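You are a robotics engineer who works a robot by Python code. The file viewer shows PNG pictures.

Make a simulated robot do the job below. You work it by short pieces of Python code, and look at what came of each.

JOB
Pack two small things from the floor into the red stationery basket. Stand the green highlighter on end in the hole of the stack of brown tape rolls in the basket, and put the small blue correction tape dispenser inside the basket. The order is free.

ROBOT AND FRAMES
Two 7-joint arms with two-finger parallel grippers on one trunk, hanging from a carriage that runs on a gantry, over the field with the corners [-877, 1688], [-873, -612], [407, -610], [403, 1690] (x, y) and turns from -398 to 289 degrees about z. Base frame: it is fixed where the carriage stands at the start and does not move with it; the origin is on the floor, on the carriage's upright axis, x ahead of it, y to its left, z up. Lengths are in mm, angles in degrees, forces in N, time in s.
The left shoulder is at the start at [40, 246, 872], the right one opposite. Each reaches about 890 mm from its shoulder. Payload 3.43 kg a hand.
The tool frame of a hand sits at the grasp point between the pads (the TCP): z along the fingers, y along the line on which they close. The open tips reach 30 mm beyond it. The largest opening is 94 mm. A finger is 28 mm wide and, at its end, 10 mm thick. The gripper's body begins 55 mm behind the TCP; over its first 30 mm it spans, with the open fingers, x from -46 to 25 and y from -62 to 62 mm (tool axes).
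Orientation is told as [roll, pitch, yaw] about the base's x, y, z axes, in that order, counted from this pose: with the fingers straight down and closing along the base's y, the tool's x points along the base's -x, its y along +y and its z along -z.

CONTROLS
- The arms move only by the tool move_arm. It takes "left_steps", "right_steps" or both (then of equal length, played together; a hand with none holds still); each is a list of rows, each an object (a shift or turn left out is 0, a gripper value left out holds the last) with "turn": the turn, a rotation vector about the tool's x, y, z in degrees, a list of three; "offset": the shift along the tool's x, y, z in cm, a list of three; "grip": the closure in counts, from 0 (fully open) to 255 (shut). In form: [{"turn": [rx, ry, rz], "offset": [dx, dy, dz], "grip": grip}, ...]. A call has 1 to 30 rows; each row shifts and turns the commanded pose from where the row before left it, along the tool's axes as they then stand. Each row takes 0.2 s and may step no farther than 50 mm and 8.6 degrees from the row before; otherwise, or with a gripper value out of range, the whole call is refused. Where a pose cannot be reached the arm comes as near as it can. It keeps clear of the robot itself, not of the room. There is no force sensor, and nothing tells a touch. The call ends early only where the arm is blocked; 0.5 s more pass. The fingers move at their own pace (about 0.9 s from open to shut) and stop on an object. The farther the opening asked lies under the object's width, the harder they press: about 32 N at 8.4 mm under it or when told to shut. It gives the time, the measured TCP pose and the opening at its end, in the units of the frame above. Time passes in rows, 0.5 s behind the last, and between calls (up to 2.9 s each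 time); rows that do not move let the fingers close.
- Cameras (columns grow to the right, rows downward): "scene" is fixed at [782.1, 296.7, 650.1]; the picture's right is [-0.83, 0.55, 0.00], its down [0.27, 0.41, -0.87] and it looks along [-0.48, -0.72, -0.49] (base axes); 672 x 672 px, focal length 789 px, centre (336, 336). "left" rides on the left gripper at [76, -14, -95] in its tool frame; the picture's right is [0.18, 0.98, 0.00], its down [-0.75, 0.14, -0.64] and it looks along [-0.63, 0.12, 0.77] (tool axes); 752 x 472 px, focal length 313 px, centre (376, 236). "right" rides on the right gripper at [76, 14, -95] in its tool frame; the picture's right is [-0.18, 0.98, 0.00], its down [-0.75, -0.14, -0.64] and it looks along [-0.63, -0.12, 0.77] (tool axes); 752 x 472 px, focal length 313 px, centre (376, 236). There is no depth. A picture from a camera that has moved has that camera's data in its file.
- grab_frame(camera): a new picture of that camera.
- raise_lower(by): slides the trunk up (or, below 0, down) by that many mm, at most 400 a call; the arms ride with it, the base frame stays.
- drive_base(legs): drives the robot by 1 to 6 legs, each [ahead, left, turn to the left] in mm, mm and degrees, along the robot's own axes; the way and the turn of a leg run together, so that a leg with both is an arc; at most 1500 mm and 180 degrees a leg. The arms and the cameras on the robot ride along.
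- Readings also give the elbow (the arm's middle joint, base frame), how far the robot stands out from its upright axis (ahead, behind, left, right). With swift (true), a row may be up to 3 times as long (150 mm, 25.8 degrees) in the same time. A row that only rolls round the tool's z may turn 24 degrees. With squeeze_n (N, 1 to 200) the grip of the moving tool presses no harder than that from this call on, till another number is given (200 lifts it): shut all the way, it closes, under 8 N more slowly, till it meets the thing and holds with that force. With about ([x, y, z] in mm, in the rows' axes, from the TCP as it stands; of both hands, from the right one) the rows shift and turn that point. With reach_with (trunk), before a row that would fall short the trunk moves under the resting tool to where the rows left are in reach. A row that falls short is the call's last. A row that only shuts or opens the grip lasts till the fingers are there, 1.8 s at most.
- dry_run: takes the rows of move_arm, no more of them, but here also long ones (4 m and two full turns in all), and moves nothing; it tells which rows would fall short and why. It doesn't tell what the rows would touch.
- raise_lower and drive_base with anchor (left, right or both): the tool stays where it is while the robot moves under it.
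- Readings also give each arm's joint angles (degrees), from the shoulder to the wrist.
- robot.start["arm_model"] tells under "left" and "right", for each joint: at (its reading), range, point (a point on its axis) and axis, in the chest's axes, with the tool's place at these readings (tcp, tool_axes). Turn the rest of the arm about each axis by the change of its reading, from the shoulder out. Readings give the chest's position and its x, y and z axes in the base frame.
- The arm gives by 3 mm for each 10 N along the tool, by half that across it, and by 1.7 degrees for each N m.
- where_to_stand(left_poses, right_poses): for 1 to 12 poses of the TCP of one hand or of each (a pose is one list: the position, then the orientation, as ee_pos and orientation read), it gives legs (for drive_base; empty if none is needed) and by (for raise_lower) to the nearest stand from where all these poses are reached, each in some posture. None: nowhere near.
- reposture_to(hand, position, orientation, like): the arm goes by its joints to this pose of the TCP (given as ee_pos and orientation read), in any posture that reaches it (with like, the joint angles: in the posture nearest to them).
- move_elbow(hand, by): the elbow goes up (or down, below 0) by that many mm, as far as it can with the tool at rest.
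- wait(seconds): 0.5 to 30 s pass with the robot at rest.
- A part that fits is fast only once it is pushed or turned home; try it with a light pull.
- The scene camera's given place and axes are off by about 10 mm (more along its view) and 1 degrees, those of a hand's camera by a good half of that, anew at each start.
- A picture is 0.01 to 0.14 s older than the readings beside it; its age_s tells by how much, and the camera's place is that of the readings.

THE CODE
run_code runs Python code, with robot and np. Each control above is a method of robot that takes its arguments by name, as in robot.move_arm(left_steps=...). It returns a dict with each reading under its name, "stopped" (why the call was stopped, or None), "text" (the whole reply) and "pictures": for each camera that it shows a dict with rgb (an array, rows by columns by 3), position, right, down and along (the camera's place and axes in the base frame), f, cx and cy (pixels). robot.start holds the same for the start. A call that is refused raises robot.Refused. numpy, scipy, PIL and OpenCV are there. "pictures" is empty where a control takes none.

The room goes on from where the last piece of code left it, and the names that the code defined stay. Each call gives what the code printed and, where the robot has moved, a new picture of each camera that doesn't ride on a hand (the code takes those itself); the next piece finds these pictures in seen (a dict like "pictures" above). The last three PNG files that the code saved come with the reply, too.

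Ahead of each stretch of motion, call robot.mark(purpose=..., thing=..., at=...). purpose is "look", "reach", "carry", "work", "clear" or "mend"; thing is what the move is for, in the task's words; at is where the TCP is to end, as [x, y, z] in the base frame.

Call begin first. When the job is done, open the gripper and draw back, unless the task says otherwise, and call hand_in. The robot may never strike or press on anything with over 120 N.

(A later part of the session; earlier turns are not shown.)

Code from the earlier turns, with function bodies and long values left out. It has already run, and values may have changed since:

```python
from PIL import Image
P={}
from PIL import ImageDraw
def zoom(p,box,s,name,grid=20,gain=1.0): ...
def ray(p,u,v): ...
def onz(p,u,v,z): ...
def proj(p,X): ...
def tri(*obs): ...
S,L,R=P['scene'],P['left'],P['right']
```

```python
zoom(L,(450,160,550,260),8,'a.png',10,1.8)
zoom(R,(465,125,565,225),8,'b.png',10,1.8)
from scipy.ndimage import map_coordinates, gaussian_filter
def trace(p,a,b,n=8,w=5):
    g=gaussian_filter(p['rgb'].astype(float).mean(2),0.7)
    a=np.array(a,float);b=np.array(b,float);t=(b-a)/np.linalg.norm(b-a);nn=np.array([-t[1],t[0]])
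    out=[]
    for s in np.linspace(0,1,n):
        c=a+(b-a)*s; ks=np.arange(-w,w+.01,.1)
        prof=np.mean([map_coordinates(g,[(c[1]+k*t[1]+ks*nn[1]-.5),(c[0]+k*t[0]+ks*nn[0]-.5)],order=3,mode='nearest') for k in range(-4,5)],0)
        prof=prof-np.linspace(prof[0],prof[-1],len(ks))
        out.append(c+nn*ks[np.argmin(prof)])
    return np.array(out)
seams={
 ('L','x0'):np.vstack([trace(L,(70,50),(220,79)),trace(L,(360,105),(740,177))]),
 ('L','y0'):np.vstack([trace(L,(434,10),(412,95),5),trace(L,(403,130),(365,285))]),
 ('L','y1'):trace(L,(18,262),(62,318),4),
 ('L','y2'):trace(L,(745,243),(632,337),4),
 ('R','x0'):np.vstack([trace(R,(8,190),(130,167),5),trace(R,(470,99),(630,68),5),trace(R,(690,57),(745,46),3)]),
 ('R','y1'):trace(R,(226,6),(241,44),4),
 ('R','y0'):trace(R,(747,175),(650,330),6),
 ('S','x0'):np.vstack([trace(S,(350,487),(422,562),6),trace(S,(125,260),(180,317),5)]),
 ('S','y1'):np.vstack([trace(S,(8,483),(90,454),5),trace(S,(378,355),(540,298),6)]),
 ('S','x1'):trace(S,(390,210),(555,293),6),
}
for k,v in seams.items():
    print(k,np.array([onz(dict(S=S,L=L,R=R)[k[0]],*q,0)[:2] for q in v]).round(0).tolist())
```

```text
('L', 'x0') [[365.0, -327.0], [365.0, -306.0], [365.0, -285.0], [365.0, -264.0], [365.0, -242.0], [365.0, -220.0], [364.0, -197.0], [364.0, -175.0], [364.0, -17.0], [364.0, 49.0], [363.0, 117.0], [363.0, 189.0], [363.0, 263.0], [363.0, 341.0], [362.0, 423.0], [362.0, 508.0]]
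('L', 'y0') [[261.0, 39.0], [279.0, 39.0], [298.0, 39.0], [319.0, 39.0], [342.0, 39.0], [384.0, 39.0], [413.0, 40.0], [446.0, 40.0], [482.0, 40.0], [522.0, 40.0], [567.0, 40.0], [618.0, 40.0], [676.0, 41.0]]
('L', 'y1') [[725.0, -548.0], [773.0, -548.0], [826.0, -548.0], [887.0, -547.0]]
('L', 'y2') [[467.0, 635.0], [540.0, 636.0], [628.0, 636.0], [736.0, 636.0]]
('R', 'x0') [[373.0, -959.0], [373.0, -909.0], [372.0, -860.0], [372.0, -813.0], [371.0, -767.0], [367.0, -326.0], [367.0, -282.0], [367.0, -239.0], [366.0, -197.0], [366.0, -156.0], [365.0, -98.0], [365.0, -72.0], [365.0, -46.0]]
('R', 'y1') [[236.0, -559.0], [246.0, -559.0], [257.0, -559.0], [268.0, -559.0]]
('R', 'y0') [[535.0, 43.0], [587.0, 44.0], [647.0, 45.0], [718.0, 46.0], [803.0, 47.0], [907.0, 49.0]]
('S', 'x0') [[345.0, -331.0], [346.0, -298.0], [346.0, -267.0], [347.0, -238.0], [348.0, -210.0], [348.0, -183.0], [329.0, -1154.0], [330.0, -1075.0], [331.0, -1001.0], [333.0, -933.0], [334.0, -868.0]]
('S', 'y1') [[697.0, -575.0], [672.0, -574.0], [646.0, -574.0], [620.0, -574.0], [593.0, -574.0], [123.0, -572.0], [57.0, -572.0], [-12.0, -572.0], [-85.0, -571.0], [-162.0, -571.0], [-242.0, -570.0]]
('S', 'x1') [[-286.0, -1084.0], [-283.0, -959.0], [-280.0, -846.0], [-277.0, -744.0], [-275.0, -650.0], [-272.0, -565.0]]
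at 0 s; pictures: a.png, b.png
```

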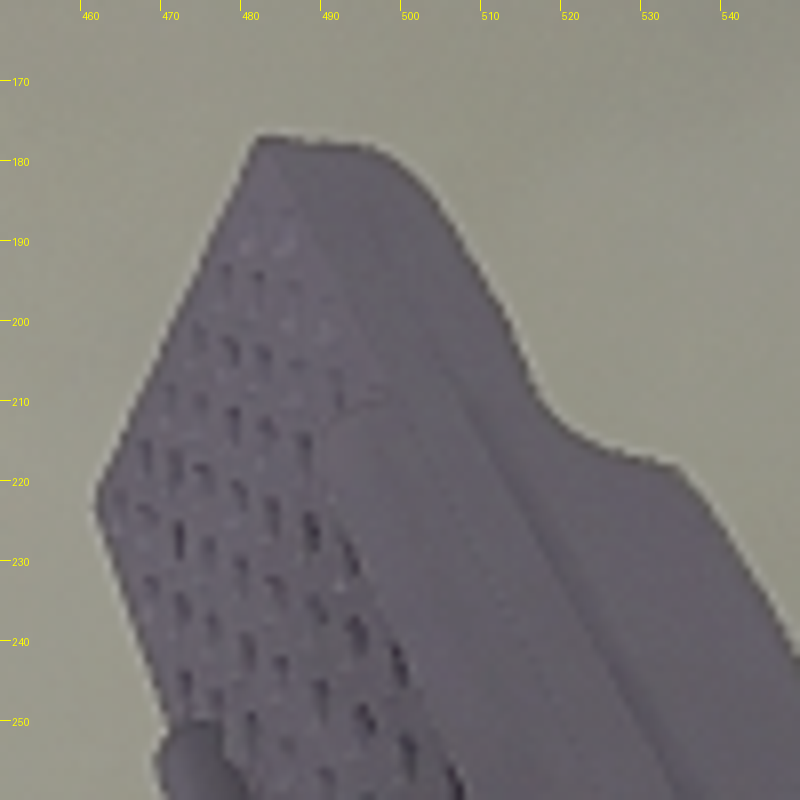

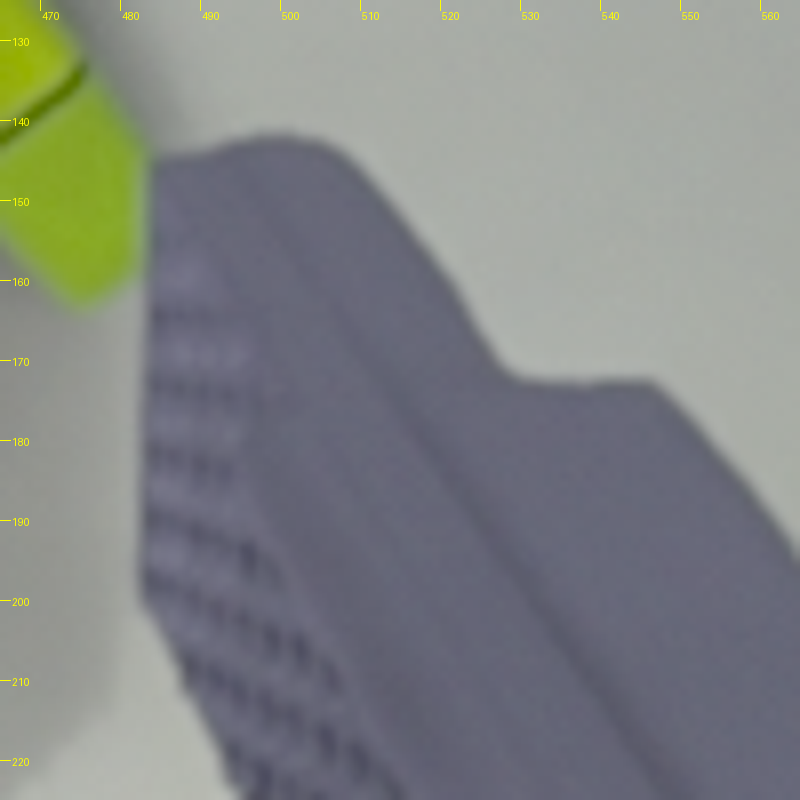

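```python
from scipy.spatial.transform import Rotation as Rot
from scipy.optimize import least_squares
R0=np.diag([-1.,1,-1])
def Rtool(o): return Rot.from_euler('xyz',o,degrees=True).as_matrix()@R0
def orient(Rm): return Rot.from_matrix(Rm@R0.T).as_euler('xyz',degrees=True)
def corr(p,c):
    M=np.stack([p['right'],p['down'],p['along']],1)
    U,_,Vt=np.linalg.svd(M);M=U@Vt
    M2=M@Rot.from_rotvec(np.radians(c[3:6])).as_matrix()
    q=dict(p);q['position']=np.array(p['position'])+M@c[:3];q['right'],q['down'],q['along']=M2.T
    return q
st=robot.start
TL=(np.array(st['left_ee_pos']),Rtool(st['left_orientation']));TR=(np.array(st['right_ee_pos']),Rtool(st['right_orientation']))
pts={
'p1':dict(S=(449.2,608.2),L=(299,146.5),R=(725,109)),
'p2':dict(S=(407.5,627.8),L=(295,180.8),R=(699,150.5)),
'p3':dict(S=(425,646),L=(314.5,181),R=(722,144)),
'p4':dict(S=(458.3,629.3),L=(319,154.5),R=(743.5,110.5)),
'q1':dict(S=(446.5,594.5),L=(287,138),R=(716,103.5)),
'q2':dict(S=(342,643),L=(279.2,217),R=(659.3,198)),
'q3':dict(S=(491.5,655),L=(351,151.7)),
'q4':dict(L=(333.5,225),R=(717,190)),
'n1':dict(S=(441,571.2),L=(252.5,99),R=(665.5,76)),
'n2':dict(S=(330,591.2),R=(596,178.3)),
'h1':dict(S=(302,319),R=(184,81.5)),
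'h2':dict(S=(338.5,339.5),R=(267,43.5)),
't1':dict(S=(287.5,402.5),R=(338,133)),
't2':dict(S=(317,388),R=(315.5,86)),
'seam':dict(S=(314,485.5),L=(76,94.5),R=(467,140)),
'small':dict(S=(296.3,467.5),L=(38,89.5),R=(433,146)),
'A':dict(S=(279.7,468.5),L=(35,103)),
'B':dict(S=(291,460.5),L=(20,84.5)),
}
# fingertip obs: cam, hand, sx, y, pix
tips=[('S',TR,-1,-47,(308,253.8)),('S',TR,1,-47,(326,249.3)),('S',TR,-1,47,(350.2,282.5)),
('S',TL,-1,-47,(554.3,417.7)),('S',TL,1,-47,(576.5,407.5)),('S',TL,-1,47,(647,480)),
('L',TL,1,-47,(270.5,140)),('L',TL,-1,-47,(272,193)),('L',TL,1,47,(482.3,176.8)),('L',TL,-1,47,(461.7,222)),
('R',TR,1,-47,(270.5,183.5)),('R',TR,-1,-47,(291.5,228)),('R',TR,1,47,(483.7,144.5)),('R',TR,-1,47,(482.2,199))]
names=list(pts)
cams0=dict(S=S,L=L,R=R)
def unpack(x):
    return {k:corr(cams0[k],x[6*i:6*i+6]) for i,k in enumerate('SLR')}
def res(x,verbose=False):
    C=unpack(x);r=[]
    r+=list(x[0:6]/[8,8,14,1,1,1])+list(x[6:12]/[4,4,4,.6,.6,.6])+list(x[12:18]/[4,4,4,.6,.6,.6])
    th,x0,y0,sp,hw,tz=x[18:24]
    r+=[(hw-13)/2,(tz-30)/1]
    c,s=np.cos(np.radians(th)),np.sin(np.radians(th))
    for (k,n),v in seams.items():
        X=np.array([onz(C[k],*q,0) for q in v]);a=X[:,0]*c+X[:,1]*s;b=-X[:,0]*s+X[:,1]*c
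        tgt=dict(x0=x0,x1=x0-sp,y0=y0,y1=y0-sp,y2=y0+sp)[n]
        if n[0]=='x': Y=np.stack([tgt*c-b*s,tgt*s+b*c,0*b],1)
        else: Y=np.stack([a*c-tgt*s,a*s+tgt*c,0*b],1)
        t=(v[-1]-v[0]);t=t/np.linalg.norm(t);e=(proj(C[k],Y)-v)@[-t[1],t[0]]
        if verbose: print(k,n,e)
        r+=list(e/.5)
    for i,n in enumerate(names):
        X=x[24+3*i:27+3*i]
        es=[proj(C[k],X)-uv for k,uv in pts[n].items()]
        if verbose: print(n,X,es)
        r+=list(np.ravel(es)/.7)
    for k,T,sx,y,uv in tips:
        e=proj(C[k],T[0]+T[1]@[sx*hw,y,tz])-uv
        if verbose: print('tip',k,e)
        r+=list(e/1.0)
    return np.array(r)
x=np.r_[np.zeros(18),0,365,40,600,13,30,np.ravel([tri(*[(cams0[k],*uv) for k,uv in pts[n].items()])[0] for n in names])]
sol=least_squares(res,x,loss='soft_l1',f_scale=2);x=sol.x
np.set_printoptions(precision=2)
print(x[:24]);res(x,True)
C=unpack(x);cal={'scene':x[0:6],'left':x[6:12],'right':x[12:18]}
```

```text
[  2.52   1.35 -10.48  -0.6   -0.93  -0.22   0.43   3.72  -1.24  -0.04
  -0.35   0.1   -0.23   1.51   1.25   0.42  -0.3    0.42  -0.03 367.4
  38.99 597.85  13.33  29.59]
L x0 [ 0.23  0.04  0.04 -0.05 -0.05 -0.04  0.06  0.07 -0.01  0.06  0.03  0.09
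  0.06  0.02 -0.01 -0.05]
L y0 [-0.06  0.18  0.12  0.06 -0.   -0.04 -0.02 -0.1  -0.08 -0.06 -0.04 -0.03
 -0.01]
L y1 [-0.05 -0.07 -0.09 -0.11]
L y2 [-0.21 -0.13 -0.06 -0.08]
R x0 [ 0.02 -0.03 -0.09 -0.14  0.   -0.01 -0.04 -0.07 -0.   -0.03  0.06 -0.06
  0.12]
R y1 [ 0.02  0.01  0.   -0.01]
R y0 [ 0.17  0.06  0.05  0.04 -0.07 -0.08]
S x0 [0.05 0.03 0.   0.08 0.06 0.03 0.3  0.11 0.03 0.04 0.05]
S y1 [ 0.06  0.04 -0.07  0.02  0.11 -0.03 -0.05 -0.06 -0.07 -0.09 -0.3 ]
S x1 [0.04 0.12 0.09 0.17 0.14 0.12]
p1 [411.36 -79.98  44.61] [array([-0.46,  0.03]), array([0.01, 0.12]), array([ 0.16, -0.41])]
p2 [457.86 -84.12  43.15] [array([0.06, 0.02]), array([-0.01, -0.13]), array([0.  , 0.16])]
p3 [455.44 -60.45  40.98] [array([ 0.11, -0.08]), array([0.11, 0.13]), array([-0.13, -0.01])]
p4 [418.38 -57.51  41.93] [array([-0.15,  0.16]), array([-0.25,  0.05]), array([ 0.15, -0.18])]
q1 [403.11 -93.22  46.04] [array([ 0.15, -0.  ]), array([-0.06,  0.22]), array([-0.09, -0.11])]
q2 [ 518.62 -103.96   42.52] [array([ 0.03, -0.17]), array([ 0.37, -0.07]), array([-0.16,  0.14])]
q3 [409.51 -20.9   38.89] [array([0.02, 0.01]), array([-0.03,  0.01])]
q4 [524.71 -31.04  35.96] [array([-0.02,  0.15]), array([-0.02, -0.13])]
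n1 [ 374.41 -135.28   23.77] [array([-0.28,  0.14]), array([-0.04, -0.52]), array([0.25, 0.28])]
n2 [ 486.4  -176.17   23.68] [array([-0.12, -0.02]), array([ 0.07, -0.12])]
h1 [ 276.06 -583.67   89.75] [array([0.33, 0.19]), array([-0.11,  0.18])]
h2 [ 263.56 -503.87   89.9 ] [array([0.17, 0.05]), array([-0.05,  0.08])]
t1 [ 363.35 -479.09   34.27] [array([-0.11, -0.05]), array([ 0.05, -0.08])]
t2 [ 311.72 -488.07   34.5 ] [array([-0.86, -0.26]), array([ 0.28, -0.48])]
seam [ 409.39 -333.82   13.09] [array([0.17, 0.32]), array([-0.2 , -0.13]), array([0.05, 0.28])]
small [ 410.89 -374.06   12.36] [array([0.21, 1.34]), array([-0.59, -0.78]), array([0.38, 1.33])]
A [ 428.62 -384.95   12.5 ] [array([0.24, 0.53]), array([-0.36,  0.21])]
B [ 409.3  -390.18   13.39] [array([0.18, 0.4 ]), array([-0.26,  0.15])]
tip S [ 0.01 -1.05]
tip S [ 0.14 -1.31]
tip S [-0.44 -1.95]
tip S [0.69 0.44]
tip S [0.37 0.76]
tip S [-0.71 -0.95]
tip L [1.17 0.38]
tip L [1.45 0.25]
tip L [-0.93 -0.79]
tip L [-0.73 -0.36]
tip R [-0.08 -0.34]
tip R [0.19 0.69]
tip R [-0.28  0.42]
tip R [-0.11 -0.67]
at 0 s; pictures: none, as the robot has not moved
```

```python
def res2(x): return np.r_[res(x),(x[21]-600)/1.0]
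x=least_squares(res2,x,loss='soft_l1',f_scale=2).x
C=unpack(x);cal={'scene':x[0:6],'left':x[6:12],'right':x[12:18]};print(x[:24])
for i,n in enumerate(names):
    if n in('seam','small','A','B','h1','h2','t1'):print(n,x[24+3*i:27+3*i])
Sc,Lc,Rc=C['S'],C['L'],C['R']
def fitcircle(obs,x0):
    def f(c):
        r=[]
        for p,uvs in obs:
            for uv in uvs:
                X=onz(p,*uv,c[2]); r.append(np.hypot(*(X[:2]-c[:2]))-c[3])
        return r
    s=least_squares(f,x0);return s.x,np.round(s.fun,1)
def z2(box,s,*q): return [(box[0]+a/s,box[1]+b/s) for a,b in q]
print('tape outer',fitcircle([(Sc,z2((50,290),6,(511,755),(545,680),(640,617),(780,590),(900,612),(974,690),(950,768),(850,830),(700,858),(570,833))),(Rc,z2((240,10),4,(542,1115),(580,1060),(690,1020),(790,1048),(831,1105))),(Lc,z2((0,40),5,(0,962),(40,1010),(53,1055),(30,1098)))],[540,-430,120,43]))
print('tape inner',fitcircle([(Sc,z2((50,290),6,(541,745),(600,663),(770,612),(900,637),(946,700),(880,790),(700,838),(580,810))),(Rc,z2((240,10),4,(566,1115),(600,1068),(690,1037),(775,1058),(810,1110)))],[540,-430,120,38]))
print('jar',fitcircle([(Sc,z2((210,290),6,(0,372),(100,333),(220,318),(360,348),(436,430),(380,520),(270,572),(140,588),(0,560))+z2((50,290),6,(882,480))),(Rc,z2((240,10),4,(333,910),(400,800),(540,750),(690,800),(751,905),(690,1015),(545,1067),(400,1020)))],[440,-450,130,45]))
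# highlighter
for n,p,q in [('S',Sc,z2((250,430),10,(825,210),(950,243),(440,730),(590,772),(568,535),(715,582))),('R',Rc,z2((240,10),4,(733,352),(786,303),(940,616),(876,546),(945,493))),('L',Lc,z2((0,0),8,(20,205),(110,142),(560,785),(680,708),(790,1010),(880,965)))]:
    print(n,np.array([onz(p,*a,13) for a in q])[:,:2].round(1).tolist())
print('hl floor',[onz(Sc,*a,1) for a in z2((250,430),10,(445,795),(590,832),(735,650),(960,290))])
```

```text
[  2.21   0.91 -11.52  -0.6   -0.92  -0.22   0.49   3.96  -1.57  -0.05
  -0.35   0.1   -0.16   1.77   0.65   0.39  -0.35   0.41  -0.04 367.56
  39.21 598.6   13.35  29.18]
h1 [ 275.99 -584.23   89.84]
h2 [ 263.49 -504.21   90.04]
t1 [ 363.46 -479.43   34.4 ]
seam [ 409.55 -333.99   13.21]
small [ 411.06 -374.28   12.47]
A [ 428.8  -385.22   12.57]
B [ 409.46 -390.45   13.45]
tape outer (array([ 540.9 , -426.76,  122.38,   44.28]), array([ 0. , -0.5,  0.3,  0.4, -0.2, -0.3,  0.7, -0.1, -0.1,  0.6,  0.1,
       -0.7,  0.8, -0.6,  0.1,  0. ,  0. , -0.5,  0. ]))
tape inner (array([ 541.27, -426.26,  122.4 ,   37.91]), array([ 0.6, -0.3, -0.5,  0.5,  0.7, -0.6, -0.4,  0.6, -0.3, -0.4,  0.5,
       -0.1, -0.4]))
jar (array([ 441.5 , -452.33,  136.75,   51.69]), array([-0.3, -0.4,  0.7,  0.3,  0.6, -0.9, -0.4,  0.1,  0.6,  1.3,  0.5,
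       -1.1,  0.4, -0. ,  0.7, -1. , -0. , -1.1]))
S [[354.2, -379.2], [344.4, -364.7], [445.5, -321.1], [434.3, -305.2], [414.8, -342.8], [404.2, -325.6]]
R [[351.2, -380.9], [341.4, -365.6], [443.2, -324.3], [415.7, -343.6], [403.0, -323.1]]
L [[352.1, -378.2], [342.9, -363.6], [415.2, -342.4], [401.0, -321.4], [444.2, -322.6], [434.5, -306.8]]
hl floor [array([ 444.38, -322.63,    1.  ]), array([ 433.09, -307.7 ,    1.  ]), array([ 401.63, -325.51,    1.  ]), array([ 340.35, -368.42,    1.  ])]
at 0 s; pictures: none, as the robot has not moved
```

```python
h3=onz(Sc,111.3,444.2,90);h4=onz(Sc,79.7,415,90);print(h3,h4)
bc=(h3+h4+np.array([276,-584.2,90])+[263.5,-504.2,90])/4;print('centre',bc)
d=(h3+h4)/2-(np.array([276,-584.2,90])+[263.5,-504.2,90])/2;bth=np.arctan2(d[1],d[0]);print(np.degrees(bth),np.linalg.norm(d))
ea=np.array([np.cos(bth),np.sin(bth),0]);eb=np.array([-np.sin(bth),np.cos(bth),0])
def tob(X): X=np.asarray(X)-[bc[0],bc[1],0];return np.stack([X@ea,X@eb,X[...,2]],-1)
def fromb(q): q=np.asarray(q,float);return np.array([bc[0],bc[1],0])+q[...,:1]*ea+q[...,1:2]*eb+q[...,2:3]*[0,0,1]
# rays as lines in (b,z) plane for the long near rim
def bz(p,uv,zs=(0,80,85,90,95,100)): return [tob(onz(p,*uv,z))[1].round(1) for z in zs]
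print('S near rim top/inner sil',bz(Sc,z2((210,290),6,(500,690))[0]),bz(Sc,z2((210,290),6,(200,850))[0]))
print('S near rim lower outer',bz(Sc,z2((210,290),6,(500,778))[0]),bz(Sc,z2((210,290),6,(200,940))[0]))
print('S far rim outer',bz(Sc,z2((50,290),6,(500,338))[0]))
print('R near rim outer',bz(Rc,z2((240,10),4,(700,410))[0]),bz(Rc,z2((240,10),4,(810,810))[0]))
print('R near rim inner',bz(Rc,z2((240,10),4,(607,370))[0]))
print('R far rim outer',bz(Rc,z2((110,10),5,(300,940))[0]))
print('L near rim lower outer',bz(Lc,z2((0,40),5,(150,738))[0]),'inner',bz(Lc,z2((0,40),5,(100,808))[0]))
print('S bottom',tob(onz(Sc,*z2((210,290),6,(700,897))[0],0)),'L bottom',tob(onz(Lc,*z2((0,40),5,(330,590))[0],0)))
def az(p,uv,zs=(80,85,90,95,100)): return [tob(onz(p,*uv,z))[0].round(1) for z in zs]
print('R short rim outer',az(Rc,z2((240,10),4,(250,115))[0]),'inner',az(Rc,z2((240,10),4,(250,205))[0]))
print('S short rim outer',az(Sc,z2((210,290),6,(450,140))[0]))
print('box',[tob(onz(Rc,*q,34)) for q in z2((240,10),4,(120,300),(500,140),(625,505),(295,632))])
print('card box top',[[tob(onz(Rc,*q,z)) for z in (60,90)] for q in z2((240,10),4,(80,622),(138,602))],'bottom',tob(onz(Rc,*z2((240,10),4,(200,487))[0],3)))
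print('jar',tob([441.5,-452.3,137]),'tape',tob([541,-426.5,122]),'disp',tob(np.array([[411.06,-374.28,12.5],[428.8,-385.2,12.5],[409.5,-390.5,12.5]])))
import cv2
def ortho(p,z,ctr,half,res,ang=0,gain=1.4):
    n=int(2*half/res);g=(np.arange(n)+.5)*res-half
    A,B=np.meshgrid(g,-g);c,s=np.cos(ang),np.sin(ang)
    X=np.stack([ctr[0]+A*c-B*s,ctr[1]+A*s+B*c,np.full_like(A,z)],-1)
    uv=(proj(p,X)-.5).astype(np.float32)
    a=cv2.remap(p['rgb'],uv[...,0],uv[...,1],cv2.INTER_CUBIC)
    im=Image.fromarray(np.clip(255*(a/255.)**(1/gain),0,255).astype(np.uint8));d=ImageDraw.Draw(im)
    for k in np.arange(-(half//10)*10,half,10):
        q=(k+half)/res;d.line([(q,0),(q,8)],fill='yellow');d.text((q+2,8),str(int(k)),fill='yellow');d.line([(0,n-q),(8,n-q)],fill='yellow');d.text((10,n-q-4),str(int(k)),fill='yellow')
    return im
def side(ims,name):
    W=sum(i.width for i in ims);o=Image.new('RGB',(W,max(i.height for i in ims)));xx=0
    for i in ims:o.paste(i,(xx,0));xx+=i.width
    o.save(name)
side([ortho(p,12.5,(400,-355),70,.22) for p in (Sc,Lc,Rc)],'a.png')
```

```text
[ 613.8  -447.14   90.  ] [ 627.01 -524.32   90.  ]
centre [ 445.08 -514.97   90.  ]
9.46661186807114 355.49459140796716
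S near rim top/inner sil [np.float64(20.1), np.float64(109.8), np.float64(115.4), np.float64(121.0), np.float64(126.6), np.float64(132.2)] [np.float64(22.6), np.float64(112.0), np.float64(117.6), np.float64(123.2), np.float64(128.8), np.float64(134.4)]
S near rim lower outer [np.float64(47.6), np.float64(133.9), np.float64(139.3), np.float64(144.7), np.float64(150.1), np.float64(155.5)] [np.float64(49.4), np.float64(135.5), np.float64(140.8), np.float64(146.2), np.float64(151.6), np.float64(157.0)]
S far rim outer [np.float64(-283.0), np.float64(-156.3), np.float64(-148.4), np.float64(-140.5), np.float64(-132.5), np.float64(-124.6)]
R near rim outer [np.float64(134.9), np.float64(134.8), np.float64(134.8), np.float64(134.8), np.float64(134.8), np.float64(134.8)] [np.float64(133.0), np.float64(133.4), np.float64(133.4), np.float64(133.4), np.float64(133.4), np.float64(133.4)]
R near rim inner [np.float64(112.9), np.float64(117.5), np.float64(117.8), np.float64(118.1), np.float64(118.4), np.float64(118.7)]
R far rim outer [np.float64(-222.8), np.float64(-146.7), np.float64(-142.0), np.float64(-137.2), np.float64(-132.5), np.float64(-127.7)]
L near rim lower outer [np.float64(31.1), np.float64(133.4), np.float64(139.8), np.float64(146.2), np.float64(152.5), np.float64(158.9)] inner [np.float64(-0.3), np.float64(108.5), np.float64(115.3), np.float64(122.1), np.float64(128.9), np.float64(135.7)]
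S bottom [-88.93 112.88   0.  ] L bottom [ 79.52 110.95   0.  ]
R short rim outer [np.float64(-169.9), np.float64(-170.2), np.float64(-170.4), np.float64(-170.7), np.float64(-170.9)] inner [np.float64(-155.7), np.float64(-156.2), np.float64(-156.7), np.float64(-157.2), np.float64(-157.7)]
S short rim outer [np.float64(-181.9), np.float64(-176.3), np.float64(-170.6), np.float64(-164.9), np.float64(-159.2)]
box [array([-143.77,    4.76,   34.  ]), array([-142.47,  107.9 ,   34.  ]), array([-48.16, 107.93,  34.  ]), array([-45.68,   2.84,  34.  ])]
card box top [[array([-79.81, -41.28,  60.  ]), array([-89.81, -24.57,  90.  ])], [array([-79.36, -23.04,  60.  ]), array([-89.4 ,  -8.06,  90.  ])]] bottom [-86.27 -13.38   3.  ]
jar [  6.78  62.4  137.  ] tape [109.17  71.48 122.  ] disp [[-10.41 144.36  12.5 ]
 [  5.29 130.68  12.5 ]
 [-14.62 128.62  12.5 ]]
at 0 s; pictures: a.png
```

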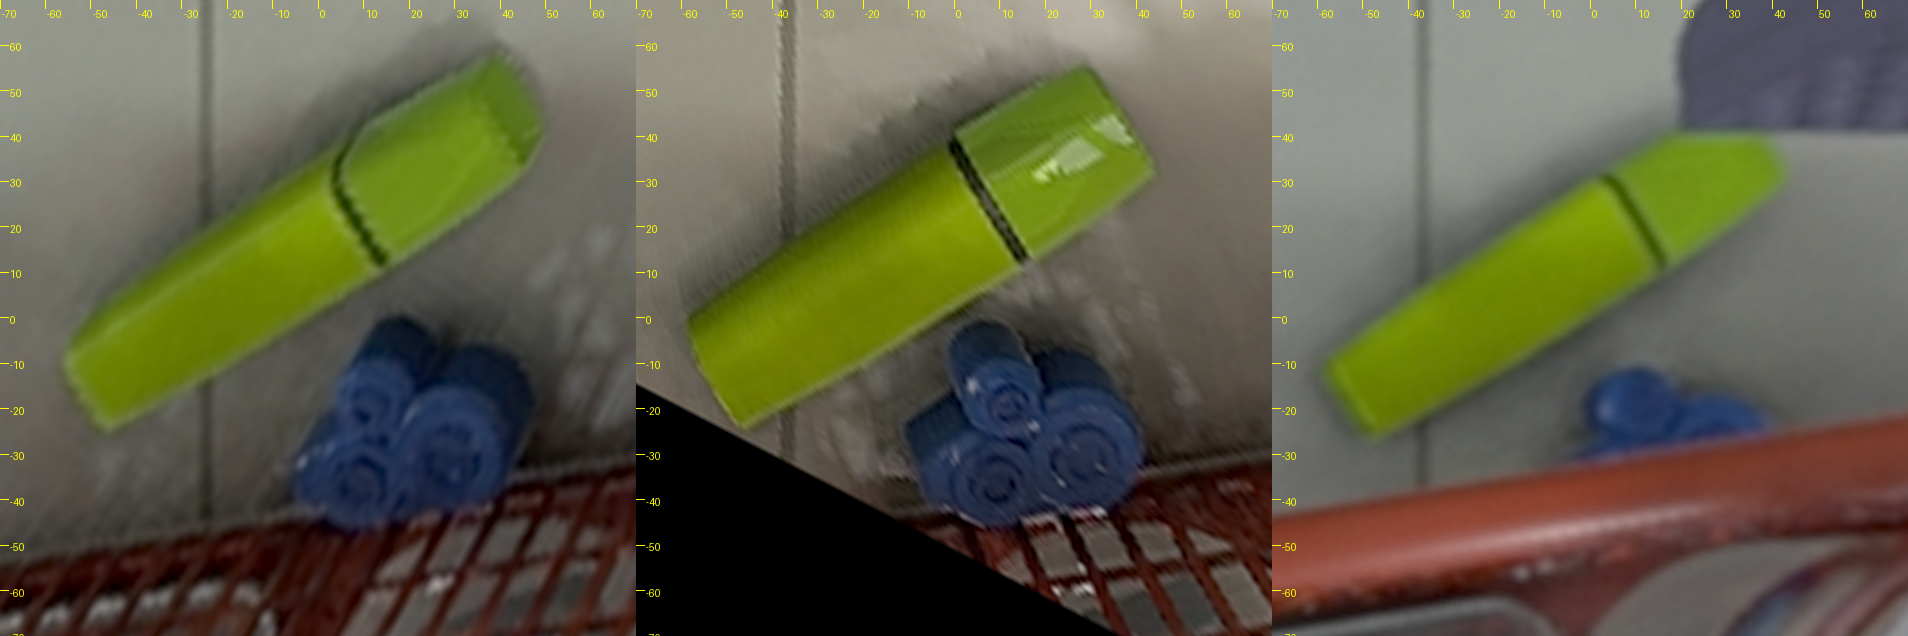

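```python
am=st['arm_model']['right']
q0=np.array(am['at']);lim=np.array(am['range']);JP=np.array(am['point']);JA=np.array(am['axis']);JA/=np.linalg.norm(JA,axis=1)[:,None]
def fk(q,pts=False):
    Rm=np.eye(3);t=np.zeros(3);out=[]
    for i in range(7):
        out.append(Rm@JP[i]+t)
        Ri=Rot.from_rotvec(JA[i]*np.radians(q[i]-q0[i])).as_matrix()
        t=Rm@(JP[i]-Ri@JP[i])+t;Rm=Rm@Ri
    r=(Rm@am['tcp']+t,Rm@np.array(am['tool_axes']).T)
    return r+(np.array(out),) if pts else r
def Rz(a): return Rot.from_euler('z',a,degrees=True).as_matrix()
def ik(p,Rm,base,qi,w=0.02):
    bx,by,bh,bzz=base;pc=Rz(-bh)@(np.array(p)-[bx,by,bzz]);Rc_=Rz(-bh)@Rm
    def f(q):
        a,b=fk(q);return np.r_[a-pc,200*Rot.from_matrix(b@Rc_.T).as_rotvec(),w*(q-qi)]
    s=least_squares(f,np.clip(qi,lim[:,0]+2.1,lim[:,1]-2.1),bounds=(lim[:,0]+2,lim[:,1]-2))
    return s.x,np.linalg.norm(s.fun[:6])
HW=13.4
def pose_corner(corner,o,sx):
    Rm=Rtool(o);return np.array(corner,float)-Rm@[sx*HW,0,30],Rm
hd=np.array([np.cos(np.radians(32)),np.sin(np.radians(32)),0])
cap=np.array([439.3,-314.8,0])
G1=pose_corner(cap-10*hd+[0,0,1.5],[0,47,32],-1)
G2=pose_corner([541,-426.5,102],[0,-35,-40],-1)
G3=pose_corner(fromb([-6,140,1.5]),[0,-30,-80.5],1)
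G4=pose_corner(fromb([-90,55,37]),[0,-30,9.5],1)
for G in(G1,G2,G3,G4):print(G[0],'wrist',G[0]-190*G[1][:,2])
for h in (15,30,45,60):
  for sh in [(490,-250),(470,-280)]:
    c=np.array([*sh,0])-Rz(h)@[40,-246,0]
    print(h,sh,c[:2].round())
    qi=np.array([0,10,0,30,0,0,60.])
    for G in(G1,G2,G3,G4):
        q,e=ik(*G,(c[0],c[1],h,846.5),qi);print('   ',q.round(),round(e,1))
print(robot.where_to_stand(right_poses=[list(G[0])+list(orient(G[1])) for G in (G1,G2,G3,G4)]))
```

```text
[ 441.68 -313.32   31.76] wrist [ 559.52 -239.68  161.34]
[ 519.41 -408.38  118.89] wrist [ 435.93 -338.33  274.53]
[ 415.57 -374.51   34.18] wrist [ 399.89 -280.81  198.73]
[ 343.91 -476.08   69.68] wrist [ 250.21 -491.76  234.23]
15 (490, -250) [388. -23.]
    [  0.   9. -35.  18. -35. -55.  37.] 0.0
    [-47.   3.   2.  77.  25.  -8.  48.] 0.0
    [-31. -10.  16.  49.  29.  -8.  70.] 0.0
    [-34.  15. -13.  16.  11.  47.  32.] 0.0
15 (470, -280) [368. -53.]
    [  4.   5. -34.  13. -32. -57.  34.] 0.0
    [-45.   2.  -0.  78.  28. -11.  45.] 0.0
    [-29. -12.  15.  50.  33.  -9.  69.] 0.0
    [-41.  17. -19.  34.  18.  35.  37.] 0.0
30 (490, -250) [332. -57.]
    [  2.   8. -25.  12. -37. -51.  40.] 0.0
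    [-47.  -4.   7.  77.  29. -10.  53.] 0.0
    [-29. -15.  22.  48.  32. -10.  77.] 0.0
    [-36.   6.  -1.  15.  13.  48.  34.] 0.0
30 (470, -280) [312. -87.]
    [  5.   6. -20.   9. -32. -55.  34.] 0.0
    [-45.  -5.   5.  78.  32. -13.  50.] 0.0
    [-27. -16.  21.  49.  35. -12.  75.] 0.0
    [-43.   7. -12.  33.  23.  34.  43.] 0.0
45 (490, -250) [ 288. -104.]
    [  2.   8. -12.   8. -37. -48.  40.] 0.0
    [-47. -11.  11.  76.  33. -13.  58.] 0.0
    [-27. -19.  28.  48.  34. -14.  83.] 0.0
    [-36.  -3.  10.  14.  13.  48.  34.] 0.1
45 (470, -280) [ 268. -134.]
    [  4.   7.  -6.   7. -32. -54.  34.] 0.0
    [-44. -11.  10.  77.  35. -15.  55.] 0.0
    [-24. -20.  27.  48.  37. -16.  82.] 0.0
    [-42.  -2.  -5.  31.  27.  34.  48.] 0.0
60 (490, -250) [ 257. -162.]
    [  0.   8.   3.   6. -36. -47.  40.] 0.0
    [-45. -18.  16.  76.  36. -15.  63.] 0.0
    [-25. -21.  28.  47.  36. -20.  96.] 0.0
    [-34. -11.  23.  14.  14.  48.  35.] 0.1
60 (470, -280) [ 237. -192.]
    [  3.   8.   9.   6. -31. -53.  34.] 0.0
    [-42. -17.  15.  77.  39. -18.  60.] 0.0
    [-22. -21.  27.  48.  39. -23.  94.] 0.0
    [-40. -11.   2.  28.  31.  33.  53.] 0.0
{'stopped': None, 'text': 'legs: None\nby: None', 'legs': None, 'by': None, 'pictures': {}}
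at 0 s; pictures: scene
```

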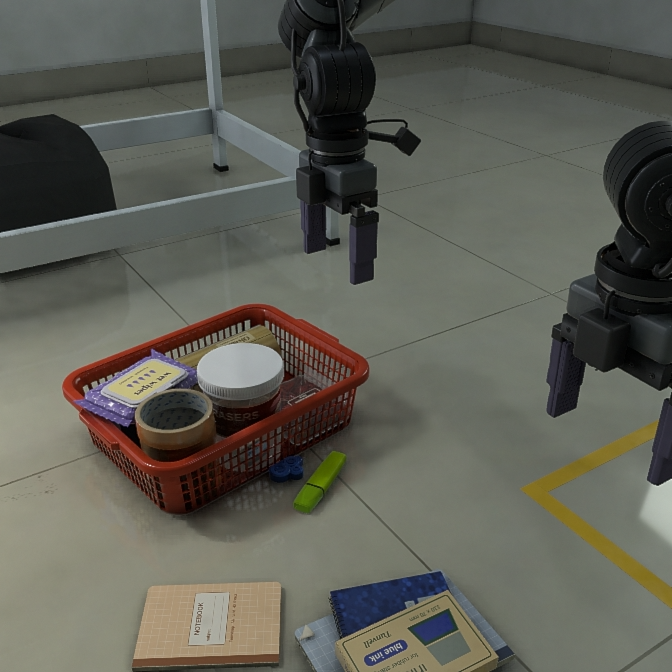

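```python
def pl(G): return [float(v) for v in list(G[0])+list(orient(G[1]))]
for al in (50,47,45,42,40,35,30):
    G=pose_corner(cap-10*hd+[0,0,1.5],[0,al,32],-1)
    r=robot.where_to_stand(right_poses=[pl(G)]);print(al,r['legs'],r['by'])
for n,Gs in dict(G2=[G2],G3=[G3],G4=[G4],G234=[G2,G3,G4]).items():
    r=robot.where_to_stand(right_poses=[pl(G) for G in Gs]);print(n,r['legs'],r['by'])
```

```text
50 None None
47 None None
45 None None
42 None None
40 None None
35 None None
30 None None
G2 [[300.0, -75.0, 0.0]] 0.0
G3 None None
G4 [[150.0, -150.0, 0.0]] 0.0
G234 None None
at 0 s; pictures: scene
```

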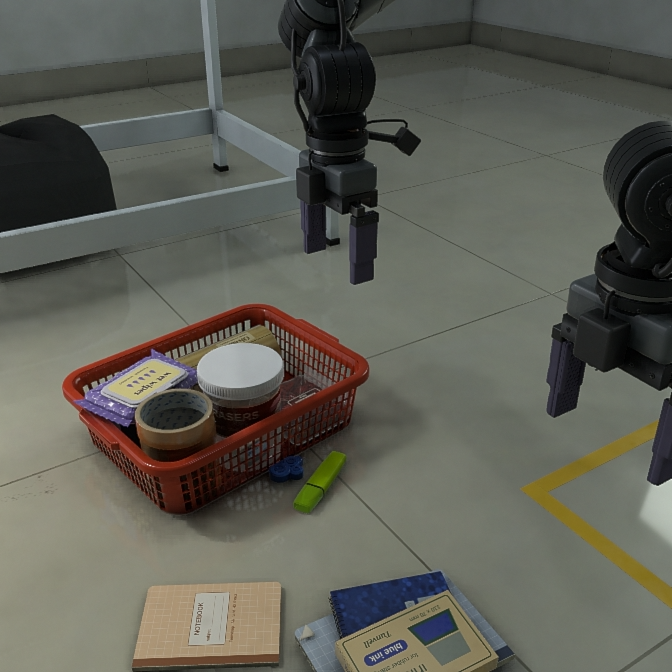

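```python
def rows_from(start,poses,grips=None):
    p,Rm=start;rows=[]
    for i,(p2,R2) in enumerate(poses):
        row={'offset':[float(v) for v in Rm.T@(np.array(p2)-p)/10],'turn':[float(v) for v in Rot.from_matrix(Rm.T@R2).as_rotvec(degrees=True)]}
        if grips is not None and grips[i] is not None: row['grip']=int(round(grips[i]))
        rows.append(row);p,Rm=np.array(p2),R2
    return rows
def asif(G,base,cur=(-0.7,-0.8,0.1,871.5)):
    Rr=Rz(cur[2]-base[2]);return Rr@(G[0]-[base[0],base[1],base[3]])+[cur[0],cur[1],cur[3]],Rr@G[1]
def up(G,dz): return (G[0]+[0,0,dz],G[1])
for base in [(332,-57,30,846.5),(388,-23,15,846.5)]:
  for al in (47,44):
    G1=pose_corner(cap-10*hd+[0,0,1.5],[0,al,32],-1)
    seq=[up(G1,80),up(G1,20),G1,up(G1,120),up(G2,130),G2,up(G2,80),up(G3,160),up(G3,40),G3,up(G3,160),up(G4,130),G4]
    r=robot.dry_run(right_steps=rows_from(TR,[asif(G,base) for G in seq]));print(base,al,r['text'])
print(r.keys())
```

```text
(332, -57, 30, 846.5) 47 every row is in reach
(332, -57, 30, 846.5) 44 every row is in reach
(388, -23, 15, 846.5) 47 every row is in reach
(388, -23, 15, 846.5) 44 every row is in reach
dict_keys(['stopped', 'text', 'every row is in reach', 'pictures'])
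at 0 s; pictures: scene
```

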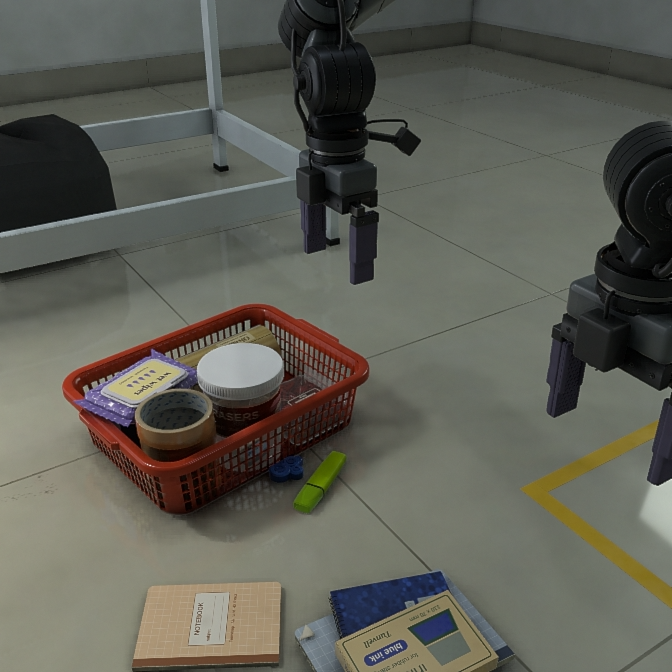

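```python
for base in [(332,-57,30,846.5),(332,-57,30,871.5)]:
  for al in (40,44,47,50,53,56,60):
    G1=pose_corner(cap-10*hd+[0,0,1.5],[0,al,32],-1)
    seq=[up(G1,80),up(G1,20),G1]
    r=robot.dry_run(right_steps=rows_from(TR,[asif(G,base) for G in seq]));print(base,al,r['text'][:400].replace('\n',' | '))
```

```text
(332, -57, 30, 846.5) 40 every row is in reach
(332, -57, 30, 846.5) 44 every row is in reach
(332, -57, 30, 846.5) 47 every row is in reach
(332, -57, 30, 846.5) 50 every row is in reach
(332, -57, 30, 846.5) 53 right hand would fall short: row 3 (row 3: the arm is stretched; short by 6.0 mm and 0.0 degrees; no clear posture reaches the last pose from here; it does with the tool turned by [1.0, -30.0, 0.0] degrees about the base axes; with reach_with the robot looks for a place from which the rows are in reach)
(332, -57, 30, 846.5) 56 right hand would fall short: row 3 (row 3: the arm is stretched; short by 16.0 mm and 0.0 degrees; no clear posture reaches the last pose from here; it does with the tool turned by [1.0, -30.0, 0.0] degrees about the base axes; with reach_with the robot looks for a place from which the rows are in reach)
(332, -57, 30, 846.5) 60 right hand would fall short: row 2, 3 (row 2: the arm is stretched; short by 10.0 mm and 0.0 degrees; no clear posture reaches the last pose from here; with reach_with the robot looks for a place from which the rows are in reach)
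(332, -57, 30, 871.5) 40 every row is in reach
(332, -57, 30, 871.5) 44 right hand would fall short: row 3 (row 3: the arm is stretched; short by 6.0 mm and 0.0 degrees; no clear posture reaches the last pose from here; with reach_with the robot looks for a place from which the rows are in reach)
(332, -57, 30, 871.5) 47 right hand would fall short: row 3 (row 3: the arm is stretched; short by 15.0 mm and 0.0 degrees; no clear posture reaches the last pose from here; with reach_with the robot looks for a place from which the rows are in reach)
(332, -57, 30, 871.5) 50 right hand would fall short: row 3 (row 3: the arm is stretched; short by 22.0 mm and 0.0 degrees; no clear posture reaches the last pose from here; with reach_with the robot looks for a place from which the rows are in reach)
(332, -57, 30, 871.5) 53 right hand would fall short: row 2, 3 (row 2: the arm is stretched; short by 11.0 mm and 0.0 degrees; no clear posture reaches the last pose from here; with reach_with the robot looks for a place from which the rows are in reach)
(332, -57, 30, 871.5) 56 right hand would fall short: row 2, 3 (row 2: the arm is stretched; short by 21.0 mm and 0.0 degrees; no clear posture reaches the last pose from here; with reach_with the robot looks for a place from which the rows are in reach)
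(332, -57, 30, 871.5) 60 right hand would fall short: row 2, 3 (row 2: the arm is stretched; short by 36.0 mm and 0.0 degrees; no clear posture reaches the last pose from here; with reach_with the robot looks for a place from which the rows are in reach)
at 0 s; pictures: scene
```

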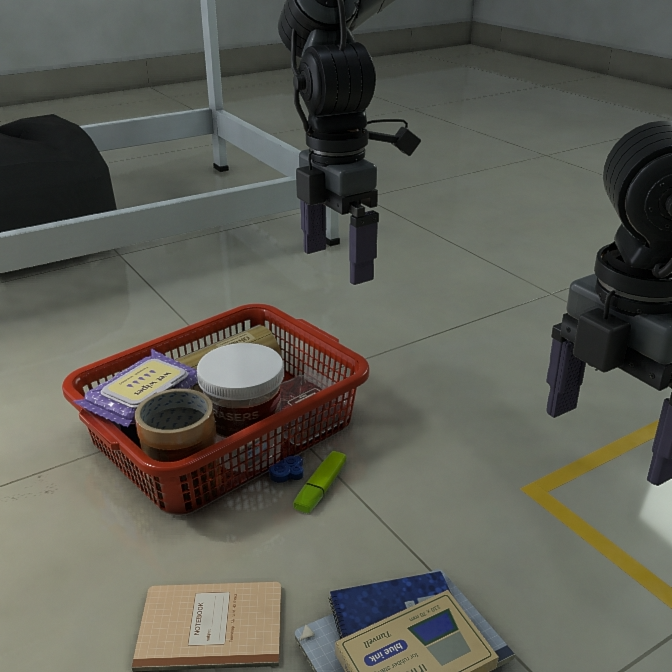

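```python
G1=pose_corner(cap-10*hd+[0,0,1.5],[0,48,32],-1)
G2=pose_corner([541,-426.5,102],[0,-35,-55],-1)
G4=pose_corner(fromb([-92,55,37]),[0,-30,9.5],1)
base=(285,-113,44,846.5)
seq=[up(G1,80),up(G1,20),G1,up(G1,120),up(G2,130),G2,up(G2,80),up(G3,160),up(G3,40),G3,up(G3,160),up(G4,130),G4]
r=robot.dry_run(right_steps=rows_from(TR,[asif(G,base) for G in seq]));print(r['text'])
def grab(c):
    p=robot.grab_frame(camera=c)['pictures'][c];return corr(p,cal[c])
def show(r):
    for k in('stopped','t','right_ee_pos','right_orientation','right_gripper_width','right_joint angles','robot x, y, heading','chest position'):print(k,r.get(k))
if r['text'].startswith('every'):
    robot.mark(purpose='reach',thing='green highlighter',at=[float(v) for v in G1[0]])
    last=robot.drive_base(legs=[[185,-68,8]]);show(last)
    R1=grab('right');Image.fromarray(R1['rgb']).save('a.png')
    u,v=proj(R1,[541,-426.5,122]).astype(int);zoom(R1,(u-80,max(v-80,0),u+80,v+80),6,'b.png',10,1.8)
```

```text
every row is in reach
stopped None
t 2.2
right_ee_pos [561.9, -434.5, 278.9]
right_orientation [0.0, 0.1, 7.7]
right_gripper_width 94.3
right_joint angles [-6.6, 46.9, -12.8, 87.7, -66.3, -41.9, 81.1]
robot x, y, heading [190.9, -51.6, 7.9]
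chest position [191.1, -55.8, 871.6]
at 2 s; pictures: scene, a.png, b.png
```

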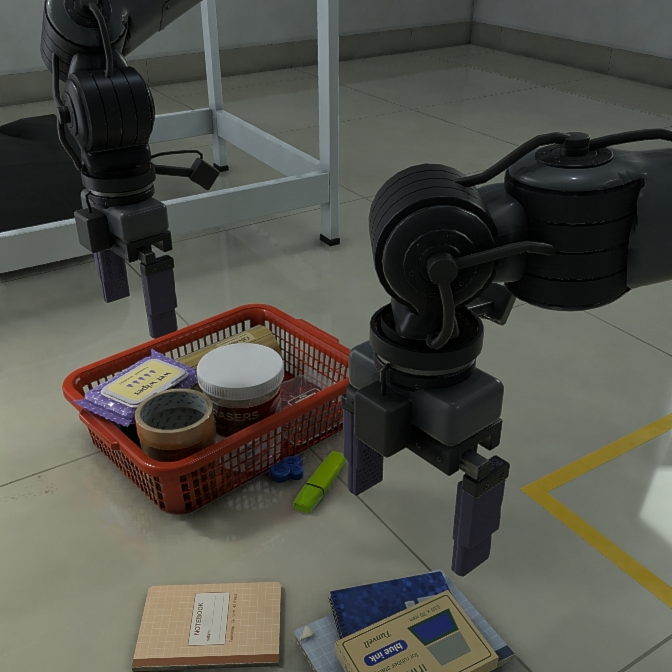

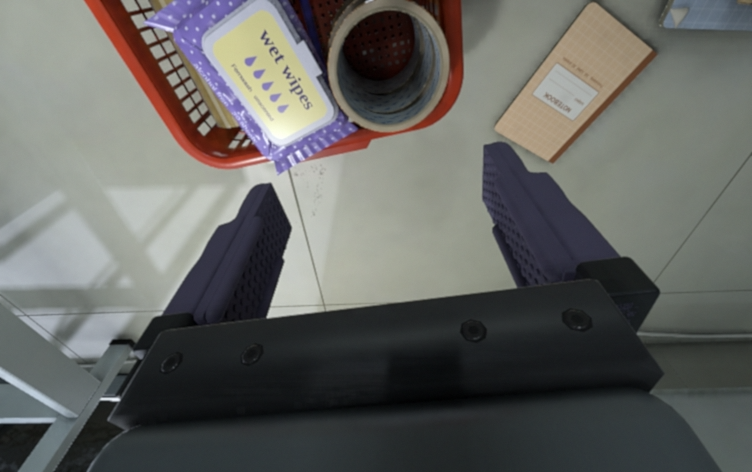

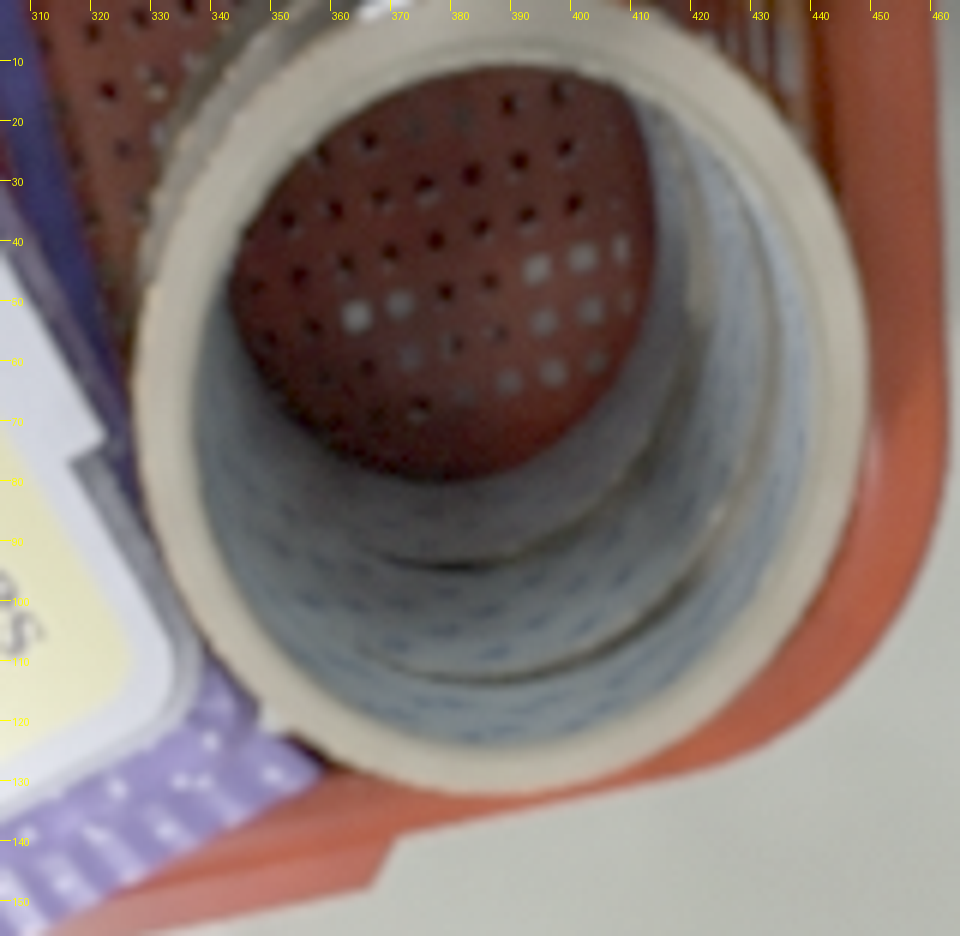

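```python
u,v=proj(R1,[541,-426.5,122]).astype(int);bx=(u-80,max(v-80,0));print(bx)
top_in=z2(bx,6,(191,420),(225,280),(330,135),(510,64),(650,100),(780,235),(818,410),(780,570),(660,700),(490,746),(320,690),(220,560))
top_out=z2(bx,6,(133,420),(180,220),(320,55),(700,50),(820,190),(869,390),(825,590),(700,735),(490,795),(300,735),(180,600))
bot=z2(bx,6,(228,290),(260,385),(340,455),(440,483),(550,450),(630,360),(657,230),(635,110))
def circ_z(p,uvs,z):
    X=np.array([onz(p,*q,z) for q in uvs])[:,:2];s=least_squares(lambda c:np.hypot(*(X-c[:2]).T)-c[2],[*X.mean(0),38]);return s.x,np.abs(s.fun).max()
print('top in',circ_z(R1,top_in,122.4),'out',circ_z(R1,top_out,122.4))
for z in(0,3,10):print('bot',z,circ_z(R1,bot,z))
r2=z2(bx,6,(380,662),(480,683),(600,655),(700,575),(760,450),(776,350),(750,220));r3=z2(bx,6,(370,550),(450,568),(560,535),(650,455),(692,350))
print('r2',circ_z(R1,r2,98),'r3',circ_z(R1,r3,50))
sin_=z2((50,290),6,(541,745),(600,663),(770,612),(900,637),(946,700),(880,790),(700,838),(580,810))
print(fitcircle([(Sc,sin_),(R1,top_in)],[540,-430,120,38]))
def fkpose(r):
    p,Rm=fk(np.array(r['right_joint angles']));A=np.array(r['chest axes']).T
    return np.array(r['chest position'])+A@p,orient(A@Rm)
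print(last['chest axes'],fkpose(last),fkpose(st))
```

```text
(np.int64(305), 0)
top in (array([ 539.6 , -424.02,   37.86]), np.float64(0.7613838473871724)) out (array([ 539.81, -424.38,   44.47]), np.float64(0.8652380652972411))
bot 0 (array([ 534.78, -431.18,   37.52]), np.float64(0.7594944603691758))
bot 3 (array([ 534.38, -431.17,   37.22]), np.float64(0.7534304508037621))
bot 10 (array([ 533.45, -431.16,   36.52]), np.float64(0.7392810950781978))
r2 (array([ 538.42, -425.6 ,   37.86]), np.float64(0.2910530143583543)) r3 (array([ 535.87, -429.4 ,   37.17]), np.float64(0.337227833093543))
(array([ 540.41, -424.47,  123.18,   37.87]), array([ 1.9,  0.9, -0.4, -0.5, -0.7, -1.7, -0.3,  1.6,  0.1, -0.4,  0.1,
        0.9,  0.8,  0.9,  0.5,  0.3, -0.9, -1.9, -1. , -0.3]))
[[0.9909, 0.1347, 0.0003], [-0.1347, 0.9909, -0.0001], [-0.0003, 0.0, 1.0]] (array([ 561.07, -435.44,  279.37]), array([-0.05,  0.02,  7.66])) (array([ 314.58, -426.78,  279.14]), array([-0.04,  0.04, -0.08]))
at 2 s; pictures: none, as the robot has not moved
```

```python
last=robot.drive_base(legs=[[60,-96,36.3]],anchor='right');show(last)
if last['stopped'] is None:
    last=robot.raise_lower(by=-25);show(last)
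print(last['text']);print(fkpose(last))
```

```text
stopped None
t 9.2
right_ee_pos [557.4, -435.3, 278.9]
right_orientation [0.4, 0.1, 7.4]
right_gripper_width 94.3
right_joint angles [-66.5, 11.5, 28.8, 110.2, -41.4, -38.9, 63.1]
robot x, y, heading [283.8, -111.0, 43.9]
chest position [283.7, -110.6, 871.4]
stopped None
t 10.2
right_ee_pos [557.0, -435.3, 256.3]
right_orientation [0.3, 0.1, 7.4]
right_gripper_width 94.3
right_joint angles [-66.3, 11.5, 28.6, 109.8, -41.1, -38.8, 62.8]
robot x, y, heading [283.8, -111.1, 43.9]
chest position [283.3, -113.3, 849.2]
t: 10.2
left_ee_pos: [521.7, 103.8, 262.3]
left_orientation: [-0.1, -0.1, 43.5]
left_gripper_width: 94.0
left_joint angles: [-1.5, 1.2, -42.1, 87.6, 2.0, -85.7, 40.2]
left_elbow: [161.3, 95.6, 508.5]
right_ee_pos: [557.0, -435.3, 256.3]
right_orientation: [0.3, 0.1, 7.4]
right_gripper_width: 94.3
right_joint angles: [-66.3, 11.5, 28.6, 109.8, -41.1, -38.8, 62.8]
right_elbow: [326.8, -527.2, 692.5]
trunk travel left (down, up): [0.0, 781.0]
robot x, y, heading: [283.8, -111.1, 43.9]
stands out: [376.0, 322.0, 317.0, 504.0]
chest position: [283.3, -113.3, 849.2]
chest axes: [[0.7254, 0.6883, 0.0], [-0.6883, 0.7254, -0.0001], [-0.0001, 0.0001, 1.0]]
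(array([ 556.31, -436.2 ,  255.42]), array([0.28, 0.01, 7.32]))
at 10 s; pictures: scene
```

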